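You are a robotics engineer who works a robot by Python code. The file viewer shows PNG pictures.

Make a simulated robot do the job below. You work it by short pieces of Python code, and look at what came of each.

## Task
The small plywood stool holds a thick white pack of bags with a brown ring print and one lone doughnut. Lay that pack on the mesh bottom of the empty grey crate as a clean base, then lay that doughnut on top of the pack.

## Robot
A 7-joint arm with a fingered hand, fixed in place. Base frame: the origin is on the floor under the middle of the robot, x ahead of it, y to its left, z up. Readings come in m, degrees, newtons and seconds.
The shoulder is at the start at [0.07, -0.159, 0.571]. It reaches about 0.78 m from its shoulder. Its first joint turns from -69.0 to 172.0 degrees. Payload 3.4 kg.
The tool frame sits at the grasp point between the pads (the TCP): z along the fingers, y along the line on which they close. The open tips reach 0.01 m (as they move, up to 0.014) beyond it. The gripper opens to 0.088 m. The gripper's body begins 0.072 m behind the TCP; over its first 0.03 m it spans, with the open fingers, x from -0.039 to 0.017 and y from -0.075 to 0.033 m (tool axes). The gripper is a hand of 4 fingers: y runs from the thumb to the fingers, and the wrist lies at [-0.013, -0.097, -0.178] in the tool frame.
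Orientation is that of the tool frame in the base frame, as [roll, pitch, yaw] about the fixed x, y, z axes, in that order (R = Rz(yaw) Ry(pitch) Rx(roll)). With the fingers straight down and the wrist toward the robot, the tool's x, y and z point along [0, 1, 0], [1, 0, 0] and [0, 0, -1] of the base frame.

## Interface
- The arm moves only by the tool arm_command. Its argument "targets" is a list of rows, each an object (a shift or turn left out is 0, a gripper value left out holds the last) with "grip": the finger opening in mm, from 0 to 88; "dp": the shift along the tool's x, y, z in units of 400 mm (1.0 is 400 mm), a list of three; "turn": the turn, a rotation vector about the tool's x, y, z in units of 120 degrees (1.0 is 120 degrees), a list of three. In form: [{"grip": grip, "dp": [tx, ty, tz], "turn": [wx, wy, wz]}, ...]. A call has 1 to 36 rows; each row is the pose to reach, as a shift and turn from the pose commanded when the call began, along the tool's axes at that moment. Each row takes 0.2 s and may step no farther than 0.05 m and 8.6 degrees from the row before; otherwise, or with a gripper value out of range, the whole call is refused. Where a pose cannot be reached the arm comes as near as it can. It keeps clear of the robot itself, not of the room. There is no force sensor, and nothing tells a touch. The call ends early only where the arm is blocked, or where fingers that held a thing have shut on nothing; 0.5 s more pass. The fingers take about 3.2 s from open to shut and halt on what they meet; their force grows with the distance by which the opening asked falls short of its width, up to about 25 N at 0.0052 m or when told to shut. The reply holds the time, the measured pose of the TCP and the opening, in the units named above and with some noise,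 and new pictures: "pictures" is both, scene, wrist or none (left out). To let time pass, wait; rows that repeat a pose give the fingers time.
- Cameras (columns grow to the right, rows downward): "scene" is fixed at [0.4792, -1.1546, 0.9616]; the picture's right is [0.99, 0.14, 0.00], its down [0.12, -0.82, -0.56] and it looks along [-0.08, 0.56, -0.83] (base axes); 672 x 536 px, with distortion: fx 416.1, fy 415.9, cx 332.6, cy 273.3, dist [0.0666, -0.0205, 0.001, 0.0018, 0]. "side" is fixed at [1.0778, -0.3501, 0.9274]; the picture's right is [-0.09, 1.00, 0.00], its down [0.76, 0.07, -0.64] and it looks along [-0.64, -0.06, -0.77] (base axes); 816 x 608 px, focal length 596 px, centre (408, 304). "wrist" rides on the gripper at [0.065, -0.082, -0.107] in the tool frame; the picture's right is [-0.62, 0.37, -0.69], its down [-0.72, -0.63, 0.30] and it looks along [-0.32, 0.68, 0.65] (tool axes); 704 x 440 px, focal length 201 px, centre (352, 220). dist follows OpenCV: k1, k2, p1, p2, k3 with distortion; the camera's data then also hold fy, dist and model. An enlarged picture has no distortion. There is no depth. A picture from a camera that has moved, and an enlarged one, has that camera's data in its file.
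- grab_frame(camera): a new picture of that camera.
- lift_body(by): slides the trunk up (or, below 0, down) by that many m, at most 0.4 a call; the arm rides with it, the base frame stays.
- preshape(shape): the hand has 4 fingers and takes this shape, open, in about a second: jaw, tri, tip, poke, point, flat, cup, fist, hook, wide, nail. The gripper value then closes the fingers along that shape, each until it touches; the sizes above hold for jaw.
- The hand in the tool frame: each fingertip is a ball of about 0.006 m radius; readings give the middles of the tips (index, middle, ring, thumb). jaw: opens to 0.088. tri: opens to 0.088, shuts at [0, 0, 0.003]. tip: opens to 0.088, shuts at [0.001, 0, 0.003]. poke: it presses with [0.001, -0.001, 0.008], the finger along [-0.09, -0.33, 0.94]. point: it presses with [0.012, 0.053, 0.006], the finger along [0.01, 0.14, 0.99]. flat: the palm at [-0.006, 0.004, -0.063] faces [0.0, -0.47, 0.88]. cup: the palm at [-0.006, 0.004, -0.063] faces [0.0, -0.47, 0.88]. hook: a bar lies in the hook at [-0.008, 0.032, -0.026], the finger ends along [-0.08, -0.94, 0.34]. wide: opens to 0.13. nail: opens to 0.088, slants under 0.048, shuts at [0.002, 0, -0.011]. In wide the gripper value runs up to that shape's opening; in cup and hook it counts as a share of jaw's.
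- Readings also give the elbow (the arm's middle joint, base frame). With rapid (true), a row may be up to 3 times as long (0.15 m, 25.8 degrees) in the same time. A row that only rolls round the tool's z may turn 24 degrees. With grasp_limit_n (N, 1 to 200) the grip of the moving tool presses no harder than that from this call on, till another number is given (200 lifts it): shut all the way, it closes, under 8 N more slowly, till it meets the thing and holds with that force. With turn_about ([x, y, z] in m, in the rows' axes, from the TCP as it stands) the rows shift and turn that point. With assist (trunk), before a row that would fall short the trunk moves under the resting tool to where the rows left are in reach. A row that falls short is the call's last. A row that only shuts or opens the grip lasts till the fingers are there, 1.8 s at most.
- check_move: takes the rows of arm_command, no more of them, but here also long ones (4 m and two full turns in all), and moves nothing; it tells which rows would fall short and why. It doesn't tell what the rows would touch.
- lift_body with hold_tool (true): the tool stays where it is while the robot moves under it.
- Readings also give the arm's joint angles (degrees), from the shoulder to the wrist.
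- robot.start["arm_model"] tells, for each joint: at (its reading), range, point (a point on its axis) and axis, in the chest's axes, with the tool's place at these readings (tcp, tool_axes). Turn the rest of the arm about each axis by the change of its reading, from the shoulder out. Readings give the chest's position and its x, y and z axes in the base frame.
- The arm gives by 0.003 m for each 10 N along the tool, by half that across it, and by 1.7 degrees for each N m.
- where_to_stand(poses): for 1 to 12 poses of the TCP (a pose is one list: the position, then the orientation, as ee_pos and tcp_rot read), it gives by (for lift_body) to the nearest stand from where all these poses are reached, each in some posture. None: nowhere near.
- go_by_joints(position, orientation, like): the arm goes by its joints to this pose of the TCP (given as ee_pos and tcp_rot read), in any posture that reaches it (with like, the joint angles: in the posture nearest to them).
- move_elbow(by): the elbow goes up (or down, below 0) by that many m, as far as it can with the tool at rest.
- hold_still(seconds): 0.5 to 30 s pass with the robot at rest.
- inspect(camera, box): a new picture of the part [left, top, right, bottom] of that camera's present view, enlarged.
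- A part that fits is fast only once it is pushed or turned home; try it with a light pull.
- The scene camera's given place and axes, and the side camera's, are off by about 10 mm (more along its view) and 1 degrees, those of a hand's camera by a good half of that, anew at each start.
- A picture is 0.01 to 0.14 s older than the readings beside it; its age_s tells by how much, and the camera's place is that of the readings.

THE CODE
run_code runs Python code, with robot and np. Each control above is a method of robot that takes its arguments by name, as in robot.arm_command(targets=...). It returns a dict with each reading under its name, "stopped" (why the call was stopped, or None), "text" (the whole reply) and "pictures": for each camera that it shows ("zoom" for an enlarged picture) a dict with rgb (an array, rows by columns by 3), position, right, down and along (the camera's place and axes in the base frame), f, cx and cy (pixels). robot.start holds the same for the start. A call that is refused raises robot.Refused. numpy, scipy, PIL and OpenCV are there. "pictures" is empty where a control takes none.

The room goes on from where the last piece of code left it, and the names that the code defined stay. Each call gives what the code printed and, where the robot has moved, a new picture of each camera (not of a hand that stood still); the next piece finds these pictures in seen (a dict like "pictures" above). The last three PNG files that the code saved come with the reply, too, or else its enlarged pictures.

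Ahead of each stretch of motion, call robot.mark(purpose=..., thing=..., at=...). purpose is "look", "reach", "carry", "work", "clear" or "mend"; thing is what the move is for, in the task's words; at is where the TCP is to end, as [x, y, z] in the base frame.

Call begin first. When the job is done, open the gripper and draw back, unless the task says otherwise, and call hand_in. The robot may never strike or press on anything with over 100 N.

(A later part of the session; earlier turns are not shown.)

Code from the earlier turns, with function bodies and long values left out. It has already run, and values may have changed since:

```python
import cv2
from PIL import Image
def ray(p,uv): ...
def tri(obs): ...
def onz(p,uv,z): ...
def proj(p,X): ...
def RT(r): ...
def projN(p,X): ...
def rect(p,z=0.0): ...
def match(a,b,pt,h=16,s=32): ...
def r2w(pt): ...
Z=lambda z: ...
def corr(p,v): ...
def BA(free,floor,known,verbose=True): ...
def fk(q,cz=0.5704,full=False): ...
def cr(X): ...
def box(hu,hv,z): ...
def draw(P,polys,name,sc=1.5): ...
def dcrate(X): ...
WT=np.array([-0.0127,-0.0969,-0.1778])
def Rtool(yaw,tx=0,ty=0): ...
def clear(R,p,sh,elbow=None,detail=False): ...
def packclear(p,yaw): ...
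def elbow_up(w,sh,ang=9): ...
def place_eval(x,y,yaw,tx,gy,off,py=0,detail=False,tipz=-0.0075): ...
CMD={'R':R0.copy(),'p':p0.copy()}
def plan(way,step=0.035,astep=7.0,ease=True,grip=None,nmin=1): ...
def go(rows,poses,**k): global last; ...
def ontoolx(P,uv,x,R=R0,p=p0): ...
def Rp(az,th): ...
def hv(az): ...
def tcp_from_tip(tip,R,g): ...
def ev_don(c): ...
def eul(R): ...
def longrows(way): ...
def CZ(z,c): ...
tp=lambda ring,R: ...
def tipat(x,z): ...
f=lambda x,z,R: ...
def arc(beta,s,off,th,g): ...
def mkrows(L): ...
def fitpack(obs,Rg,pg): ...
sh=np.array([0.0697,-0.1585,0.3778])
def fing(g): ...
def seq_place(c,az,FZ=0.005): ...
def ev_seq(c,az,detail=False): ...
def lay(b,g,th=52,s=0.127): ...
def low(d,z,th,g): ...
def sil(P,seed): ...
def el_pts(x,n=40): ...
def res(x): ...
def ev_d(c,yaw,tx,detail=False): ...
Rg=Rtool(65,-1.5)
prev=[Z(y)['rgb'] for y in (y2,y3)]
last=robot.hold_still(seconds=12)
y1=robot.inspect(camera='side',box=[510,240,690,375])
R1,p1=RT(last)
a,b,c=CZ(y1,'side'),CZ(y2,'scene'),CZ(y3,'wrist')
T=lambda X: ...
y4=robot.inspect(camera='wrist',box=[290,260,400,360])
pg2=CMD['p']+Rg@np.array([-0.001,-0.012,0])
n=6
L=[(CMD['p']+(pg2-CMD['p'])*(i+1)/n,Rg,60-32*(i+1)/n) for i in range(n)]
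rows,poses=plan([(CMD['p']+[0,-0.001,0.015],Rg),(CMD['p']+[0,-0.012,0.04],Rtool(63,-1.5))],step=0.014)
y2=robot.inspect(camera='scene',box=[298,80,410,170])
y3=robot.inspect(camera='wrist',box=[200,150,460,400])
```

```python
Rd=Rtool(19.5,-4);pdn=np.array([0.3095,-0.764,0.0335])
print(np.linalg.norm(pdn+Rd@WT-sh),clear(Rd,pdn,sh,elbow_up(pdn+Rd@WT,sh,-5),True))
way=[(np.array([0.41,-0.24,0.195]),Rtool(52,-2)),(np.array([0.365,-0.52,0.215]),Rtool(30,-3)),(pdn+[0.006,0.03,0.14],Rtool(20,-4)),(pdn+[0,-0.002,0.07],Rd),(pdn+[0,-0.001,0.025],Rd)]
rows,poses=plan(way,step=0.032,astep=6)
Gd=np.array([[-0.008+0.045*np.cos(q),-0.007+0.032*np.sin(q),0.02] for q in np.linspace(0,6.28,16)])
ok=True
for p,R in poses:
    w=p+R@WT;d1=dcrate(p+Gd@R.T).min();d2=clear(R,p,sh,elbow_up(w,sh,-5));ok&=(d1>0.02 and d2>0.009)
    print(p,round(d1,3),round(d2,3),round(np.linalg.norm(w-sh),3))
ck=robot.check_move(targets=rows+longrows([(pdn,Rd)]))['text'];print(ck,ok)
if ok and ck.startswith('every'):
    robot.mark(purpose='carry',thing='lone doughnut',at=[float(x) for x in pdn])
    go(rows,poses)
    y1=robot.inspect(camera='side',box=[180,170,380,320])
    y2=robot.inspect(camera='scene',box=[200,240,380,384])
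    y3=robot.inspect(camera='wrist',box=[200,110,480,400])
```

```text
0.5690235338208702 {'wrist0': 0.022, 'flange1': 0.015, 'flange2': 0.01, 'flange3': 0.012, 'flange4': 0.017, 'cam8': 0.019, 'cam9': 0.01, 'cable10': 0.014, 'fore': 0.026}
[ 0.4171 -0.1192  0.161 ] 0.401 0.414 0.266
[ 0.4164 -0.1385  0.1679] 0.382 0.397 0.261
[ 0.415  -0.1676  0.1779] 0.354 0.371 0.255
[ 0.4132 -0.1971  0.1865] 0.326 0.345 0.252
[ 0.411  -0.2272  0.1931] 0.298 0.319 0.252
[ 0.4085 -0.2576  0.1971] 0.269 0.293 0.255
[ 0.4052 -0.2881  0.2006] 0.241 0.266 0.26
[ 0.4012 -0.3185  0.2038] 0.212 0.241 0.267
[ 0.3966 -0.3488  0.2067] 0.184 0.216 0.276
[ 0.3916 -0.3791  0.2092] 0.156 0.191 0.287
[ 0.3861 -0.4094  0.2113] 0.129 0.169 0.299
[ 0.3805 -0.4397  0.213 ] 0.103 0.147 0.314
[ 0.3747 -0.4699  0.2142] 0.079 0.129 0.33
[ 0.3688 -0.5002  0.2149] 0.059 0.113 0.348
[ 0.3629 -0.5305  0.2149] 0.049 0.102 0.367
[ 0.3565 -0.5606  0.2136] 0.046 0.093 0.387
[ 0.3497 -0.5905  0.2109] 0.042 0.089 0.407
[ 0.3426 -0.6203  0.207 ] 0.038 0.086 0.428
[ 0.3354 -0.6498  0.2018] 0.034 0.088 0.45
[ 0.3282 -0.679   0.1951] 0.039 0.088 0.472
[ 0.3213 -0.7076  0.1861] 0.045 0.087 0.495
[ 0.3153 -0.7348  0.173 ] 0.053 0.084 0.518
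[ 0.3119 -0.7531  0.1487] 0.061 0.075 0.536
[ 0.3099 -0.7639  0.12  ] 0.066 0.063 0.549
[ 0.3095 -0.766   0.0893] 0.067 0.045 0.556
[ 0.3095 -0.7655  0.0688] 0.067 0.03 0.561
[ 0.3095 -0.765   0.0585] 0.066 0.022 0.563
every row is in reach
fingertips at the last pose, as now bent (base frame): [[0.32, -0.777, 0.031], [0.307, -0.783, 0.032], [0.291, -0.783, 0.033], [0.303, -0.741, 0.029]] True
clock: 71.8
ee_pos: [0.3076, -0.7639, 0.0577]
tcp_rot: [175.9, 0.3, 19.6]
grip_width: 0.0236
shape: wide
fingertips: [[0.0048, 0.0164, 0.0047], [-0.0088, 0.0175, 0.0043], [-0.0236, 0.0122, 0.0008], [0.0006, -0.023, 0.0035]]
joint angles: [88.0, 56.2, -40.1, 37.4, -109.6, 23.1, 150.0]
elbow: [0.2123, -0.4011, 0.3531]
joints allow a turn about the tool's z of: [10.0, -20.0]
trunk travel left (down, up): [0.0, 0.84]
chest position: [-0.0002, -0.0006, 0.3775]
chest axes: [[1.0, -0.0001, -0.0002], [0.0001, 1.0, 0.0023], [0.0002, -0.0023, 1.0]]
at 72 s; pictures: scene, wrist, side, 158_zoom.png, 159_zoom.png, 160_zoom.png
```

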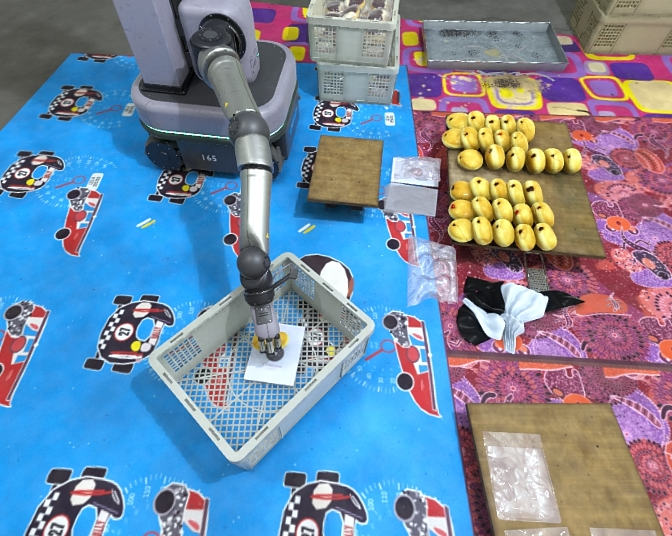

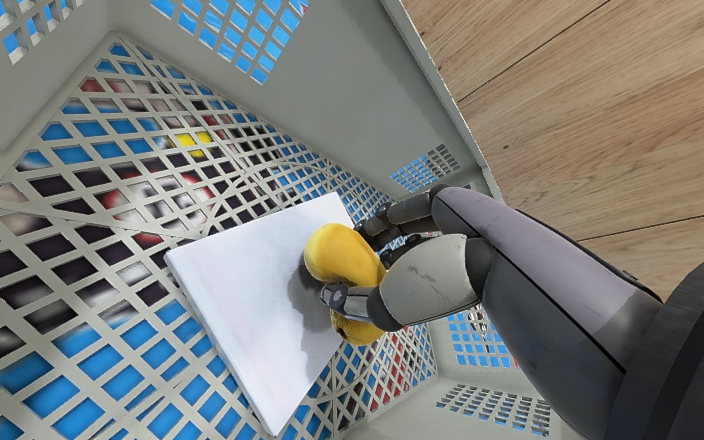

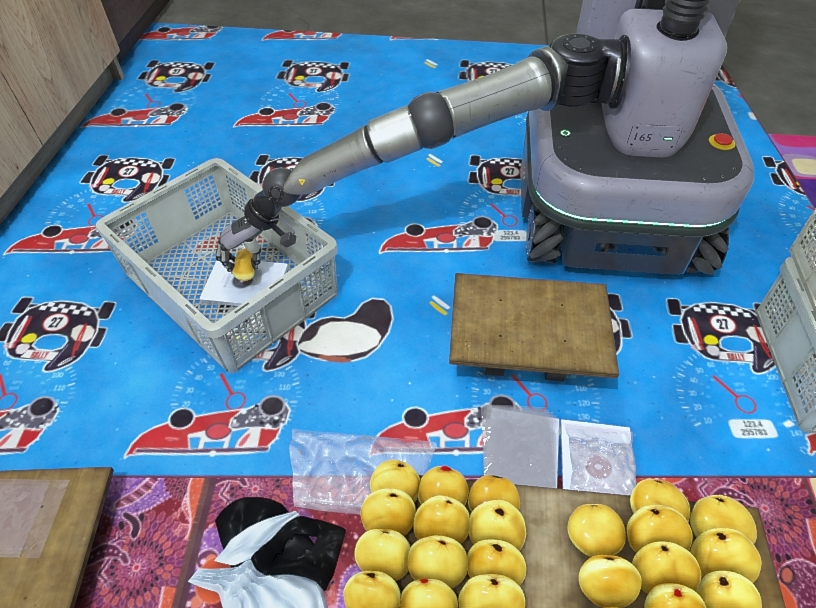

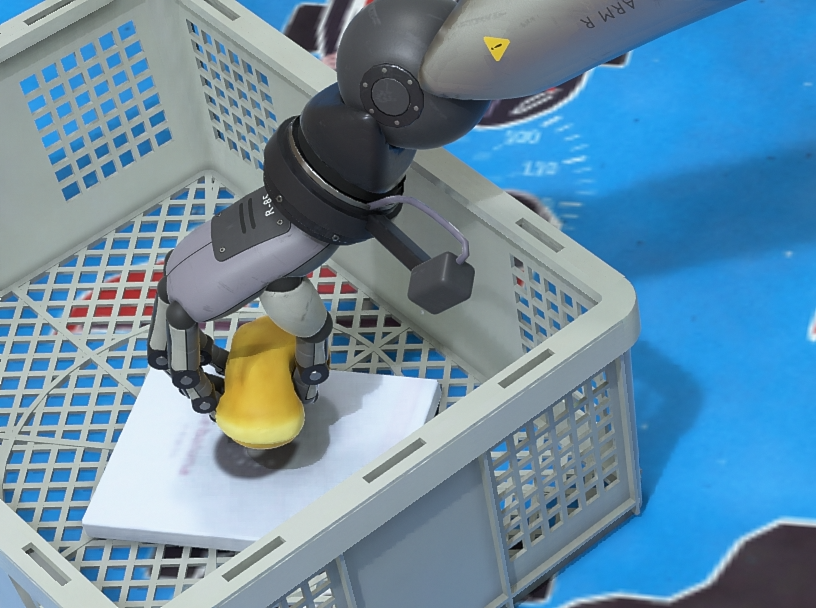

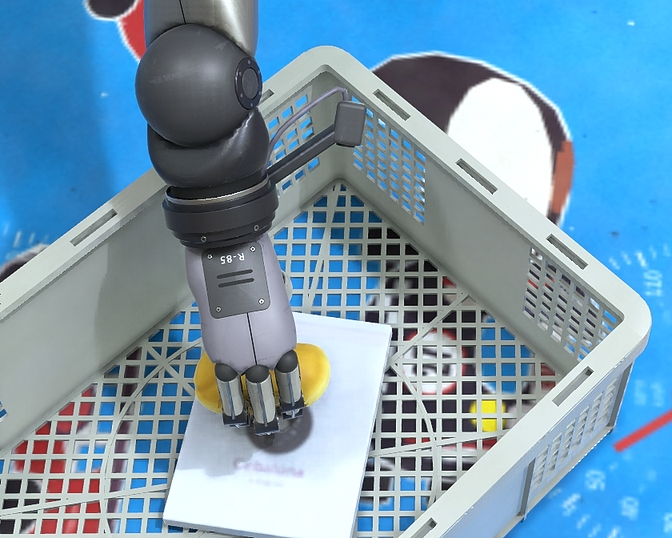

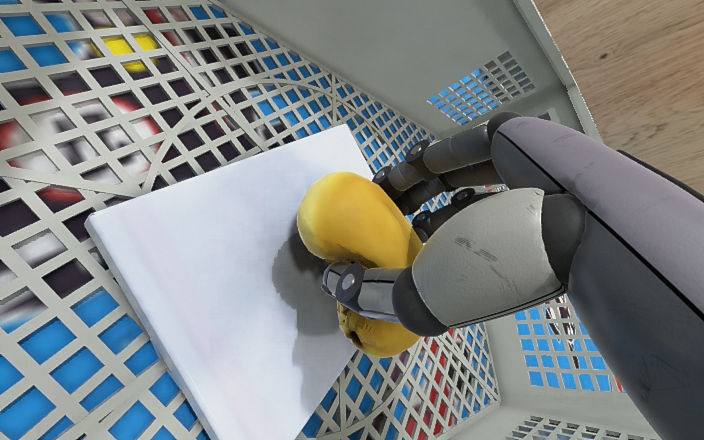

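```python
pdn=np.array([0.3103,-0.765,0.0345])
rows,poses=plan([(pdn,Rd)],step=0.008)
ck=robot.check_move(targets=rows)['text'];print(ck,np.linalg.norm(pdn+Rd@WT-sh))
if ck.startswith('every'):
    go(rows,poses)
    if last['stopped'] is None and last['ee_pos'][2]<0.037:
        robot.mark(purpose='clear',thing='lone doughnut',at=[0.315,-0.70,0.25])
        last=robot.arm_command(targets=[{'grip':80.0}]);print(last['text'])
    y1=robot.inspect(camera='side',box=[180,170,380,320])
    y2=robot.inspect(camera='scene',box=[200,240,380,384])
    y3=robot.inspect(camera='wrist',box=[200,110,480,400])
```

```text
every row is in reach
fingertips at the last pose, as now bent (base frame): [[0.321, -0.778, 0.032], [0.308, -0.784, 0.032], [0.292, -0.784, 0.034], [0.304, -0.743, 0.03]] 0.5698799594669433
clock: 73.6
ee_pos: [0.3107, -0.7639, 0.0354]
tcp_rot: [175.9, 0.3, 19.6]
grip_width: 0.0236
shape: wide
fingertips: [[0.0048, 0.0164, 0.0047], [-0.0088, 0.0175, 0.0043], [-0.0236, 0.0122, 0.0008], [0.0006, -0.023, 0.0035]]
joint angles: [76.7, 56.8, -35.8, 29.8, -108.4, 23.9, 155.4]
elbow: [0.2002, -0.4015, 0.3227]
joints allow a turn about the tool's z of: [0.0, -10.0]
trunk travel left (down, up): [0.0, 0.84]
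chest position: [-0.0002, -0.0005, 0.3775]
chest axes: [[1.0, 0.0, -0.0002], [0.0, 1.0, 0.0022], [0.0002, -0.0022, 1.0]]
clock: 74.5
ee_pos: [0.3108, -0.7642, 0.0352]
tcp_rot: [175.9, 0.3, 19.6]
grip_width: 0.0802
shape: wide
fingertips: [[0.0048, 0.0444, 0.0042], [-0.0087, 0.0447, 0.0033], [-0.0227, 0.0455, -0.0007], [-0.0005, -0.0462, 0.0019]]
joint angles: [76.2, 56.9, -35.7, 29.3, -108.4, 24.0, 155.7]
elbow: [0.1982, -0.4036, 0.3214]
joints allow a turn about the tool's z of: [0.0, -10.0]
trunk travel left (down, up): [0.0, 0.84]
chest position: [-0.0002, -0.0005, 0.3775]
chest axes: [[1.0, 0.0, -0.0002], [0.0, 1.0, 0.0022], [0.0002, -0.0022, 1.0]]
at 75 s; pictures: scene, wrist, side, 165_zoom.png, 166_zoom.png, 167_zoom.png
```

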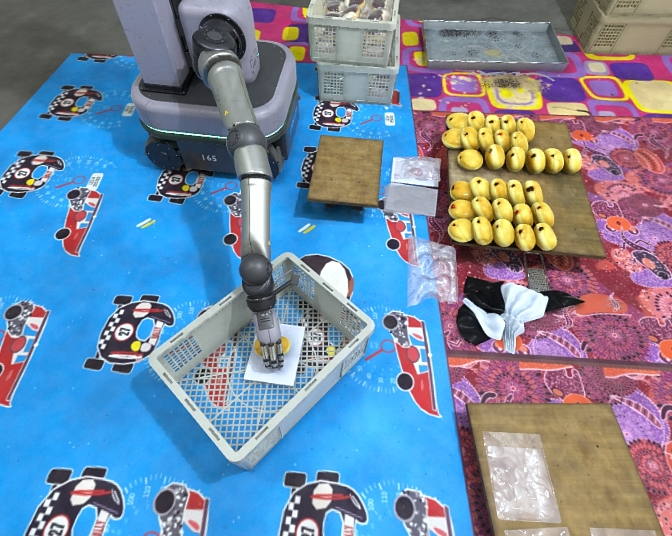

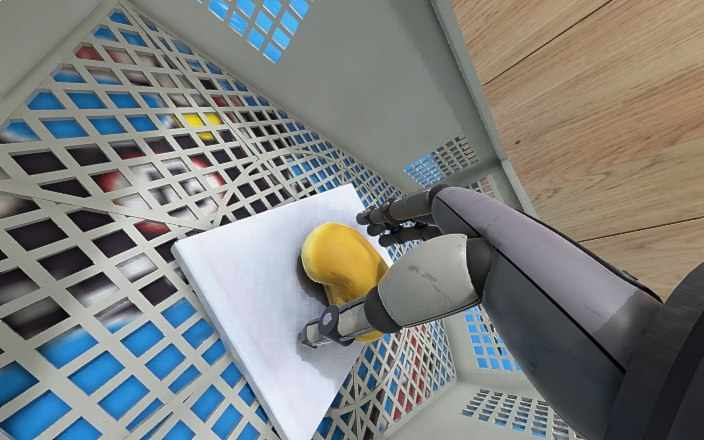

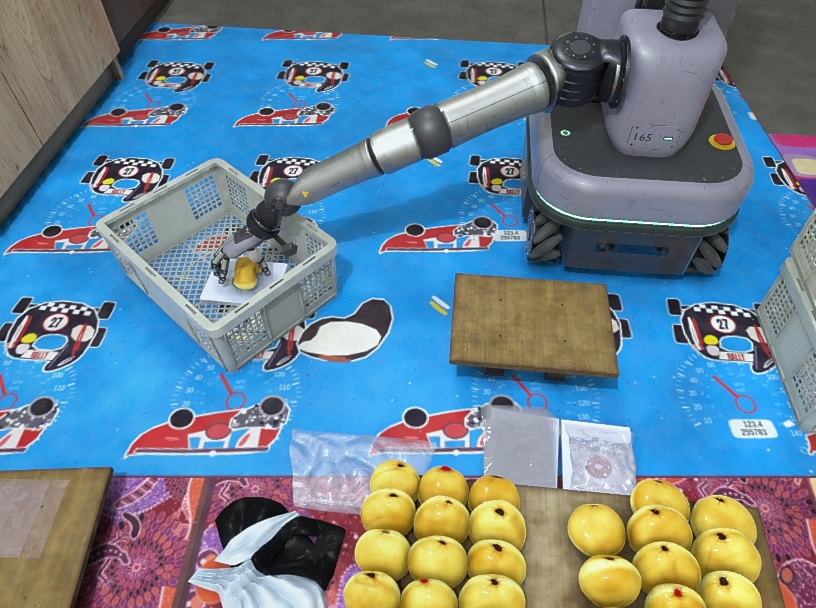

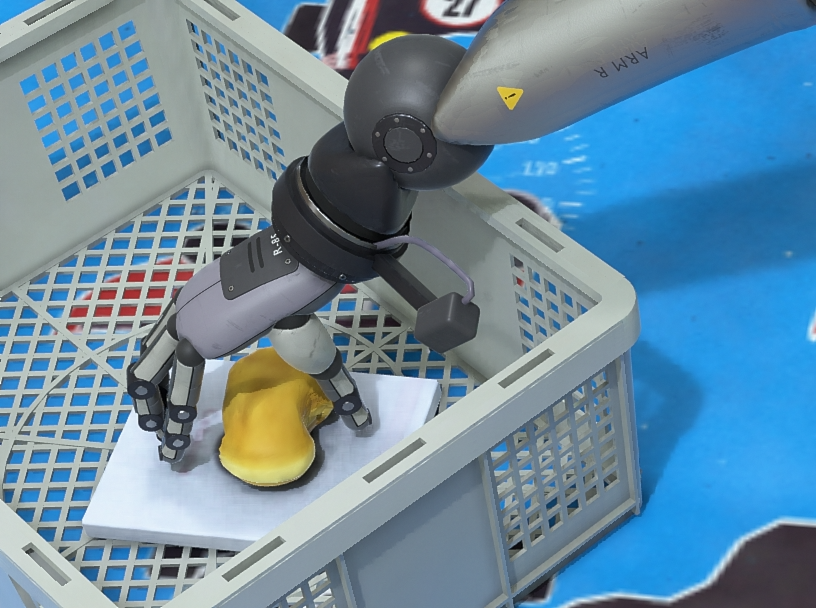

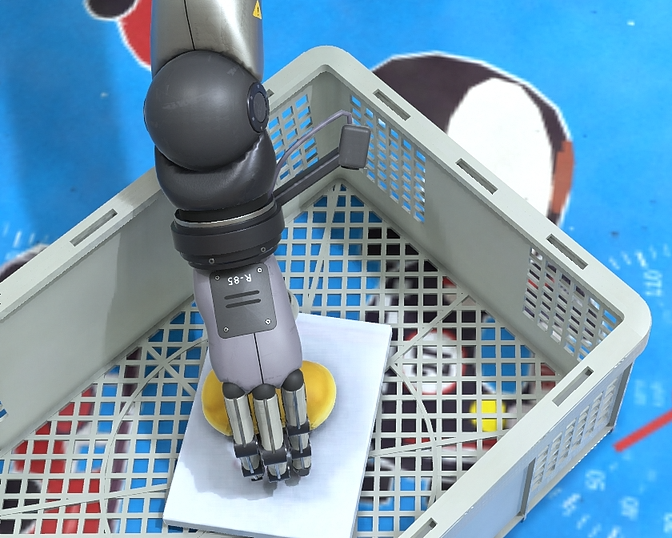

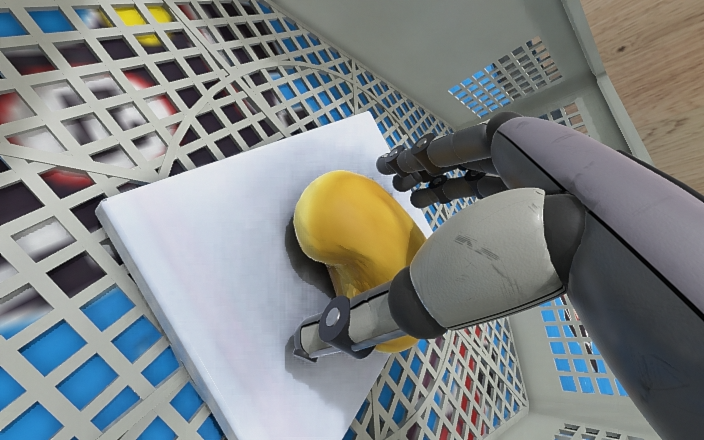

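```python
way=[(pdn+[0,-0.001,0.07],Rd),(pdn+[0,0.02,0.16],Rd),(pdn+[0,0.10,0.23],Rtool(22,-2))]
rows,poses=plan(way,step=0.03)
m=min(clear(R,p,sh,elbow_up(p+R@WT,sh,-5)) for p,R in poses)
ck=robot.check_move(targets=rows)['text'];print(ck,m)
if ck.startswith('every') and m>0.009:
    robot.mark(purpose='clear',thing='lone doughnut',at=[float(x) for x in poses[-1][0]])
    go(rows,poses)
    y1=robot.inspect(camera='side',box=[180,220,316,322])
    y2=robot.inspect(camera='scene',box=[220,305,332,395])
    y3=robot.inspect(camera='wrist',box=[150,230,330,400])
```

```text
every row is in reach
fingertips at the last pose, as now bent (base frame): [[0.332, -0.703, 0.262], [0.319, -0.71, 0.262], [0.306, -0.715, 0.266], [0.293, -0.622, 0.261]] 0.013317674318013683
clock: 77.6
ee_pos: [0.3109, -0.6649, 0.2652]
tcp_rot: [177.8, -0.2, 21.7]
grip_width: 0.0801
shape: wide
fingertips: [[0.0048, 0.0444, 0.0042], [-0.0087, 0.0447, 0.0033], [-0.0236, 0.0452, -0.0012], [-0.0003, -0.0476, 0.0017]]
joint angles: [138.3, 25.1, -71.7, 85.3, -115.2, 28.6, 138.6]
elbow: [0.2376, -0.3019, 0.5527]
joints allow a turn about the tool's z of: [20.0, -90.0]
trunk travel left (down, up): [0.0, 0.84]
chest position: [-0.0002, -0.0004, 0.3773]
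chest axes: [[1.0, 0.0, -0.0003], [0.0, 1.0, 0.0019], [0.0003, -0.0019, 1.0]]
at 78 s; pictures: scene, wrist, side, 171_zoom.png, 172_zoom.png, 173_zoom.png
```

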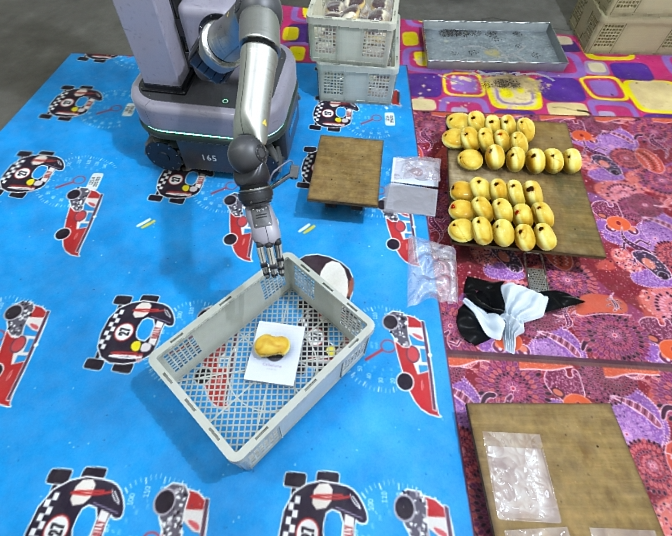

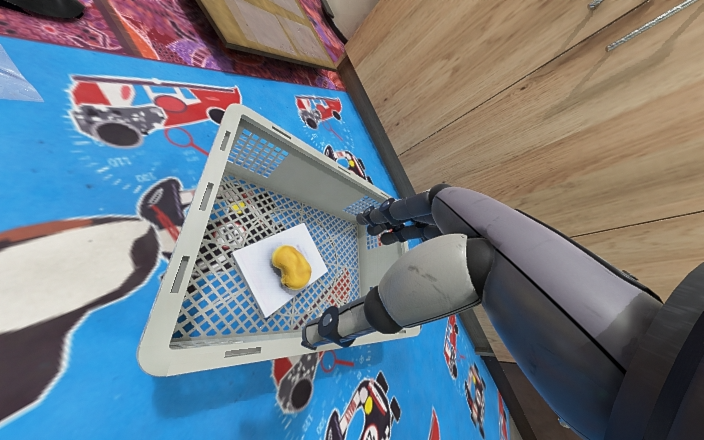

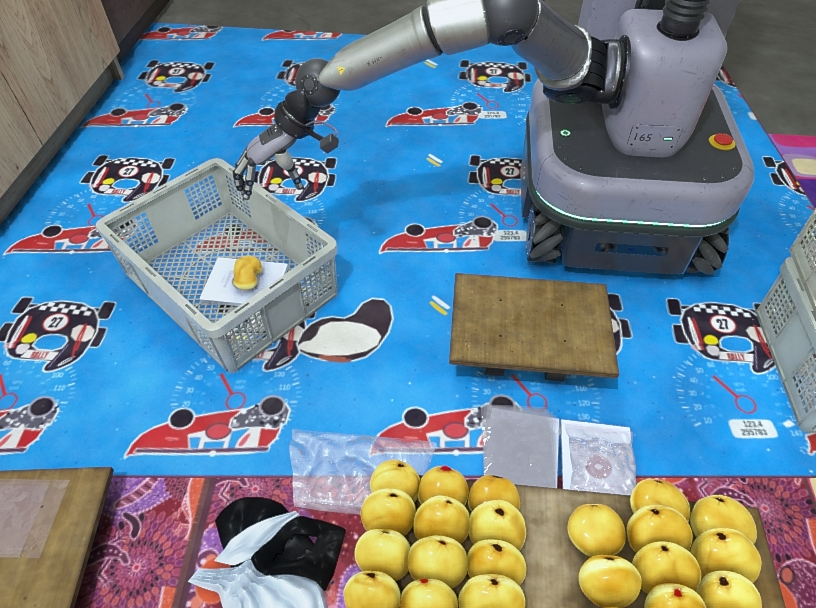

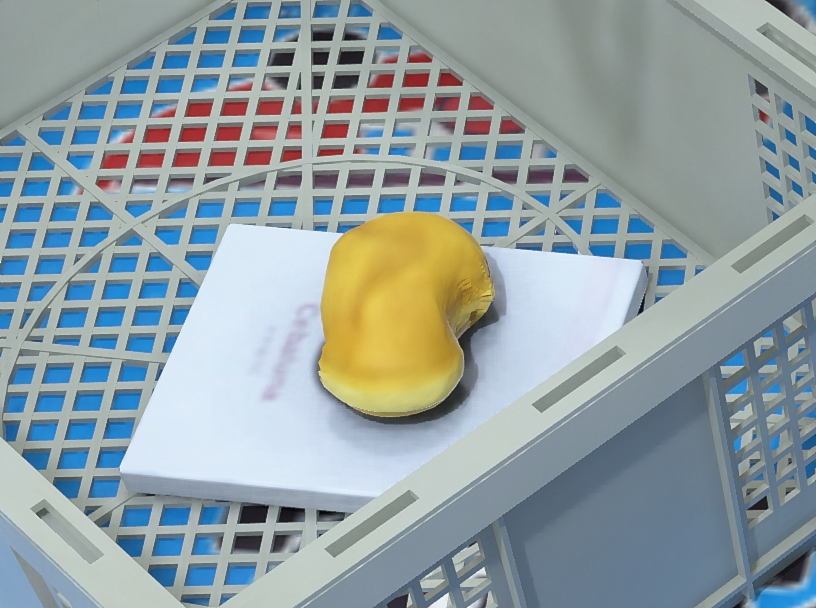

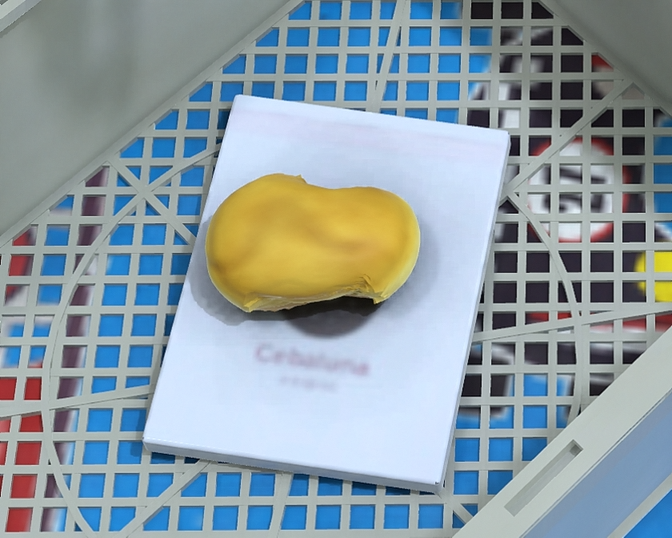

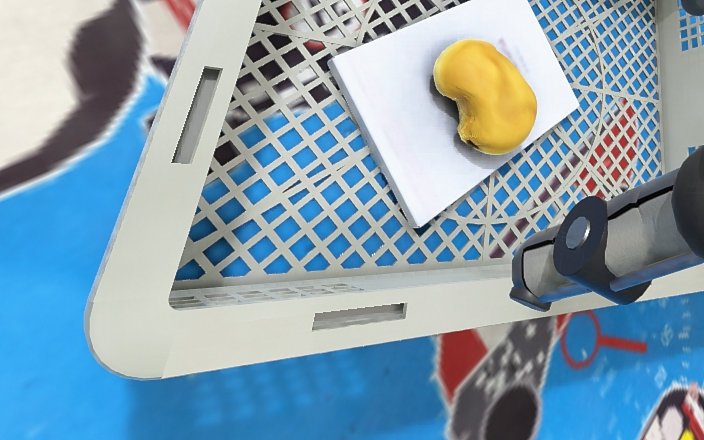

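Request:
hand_in()

```text
Handed in.
```

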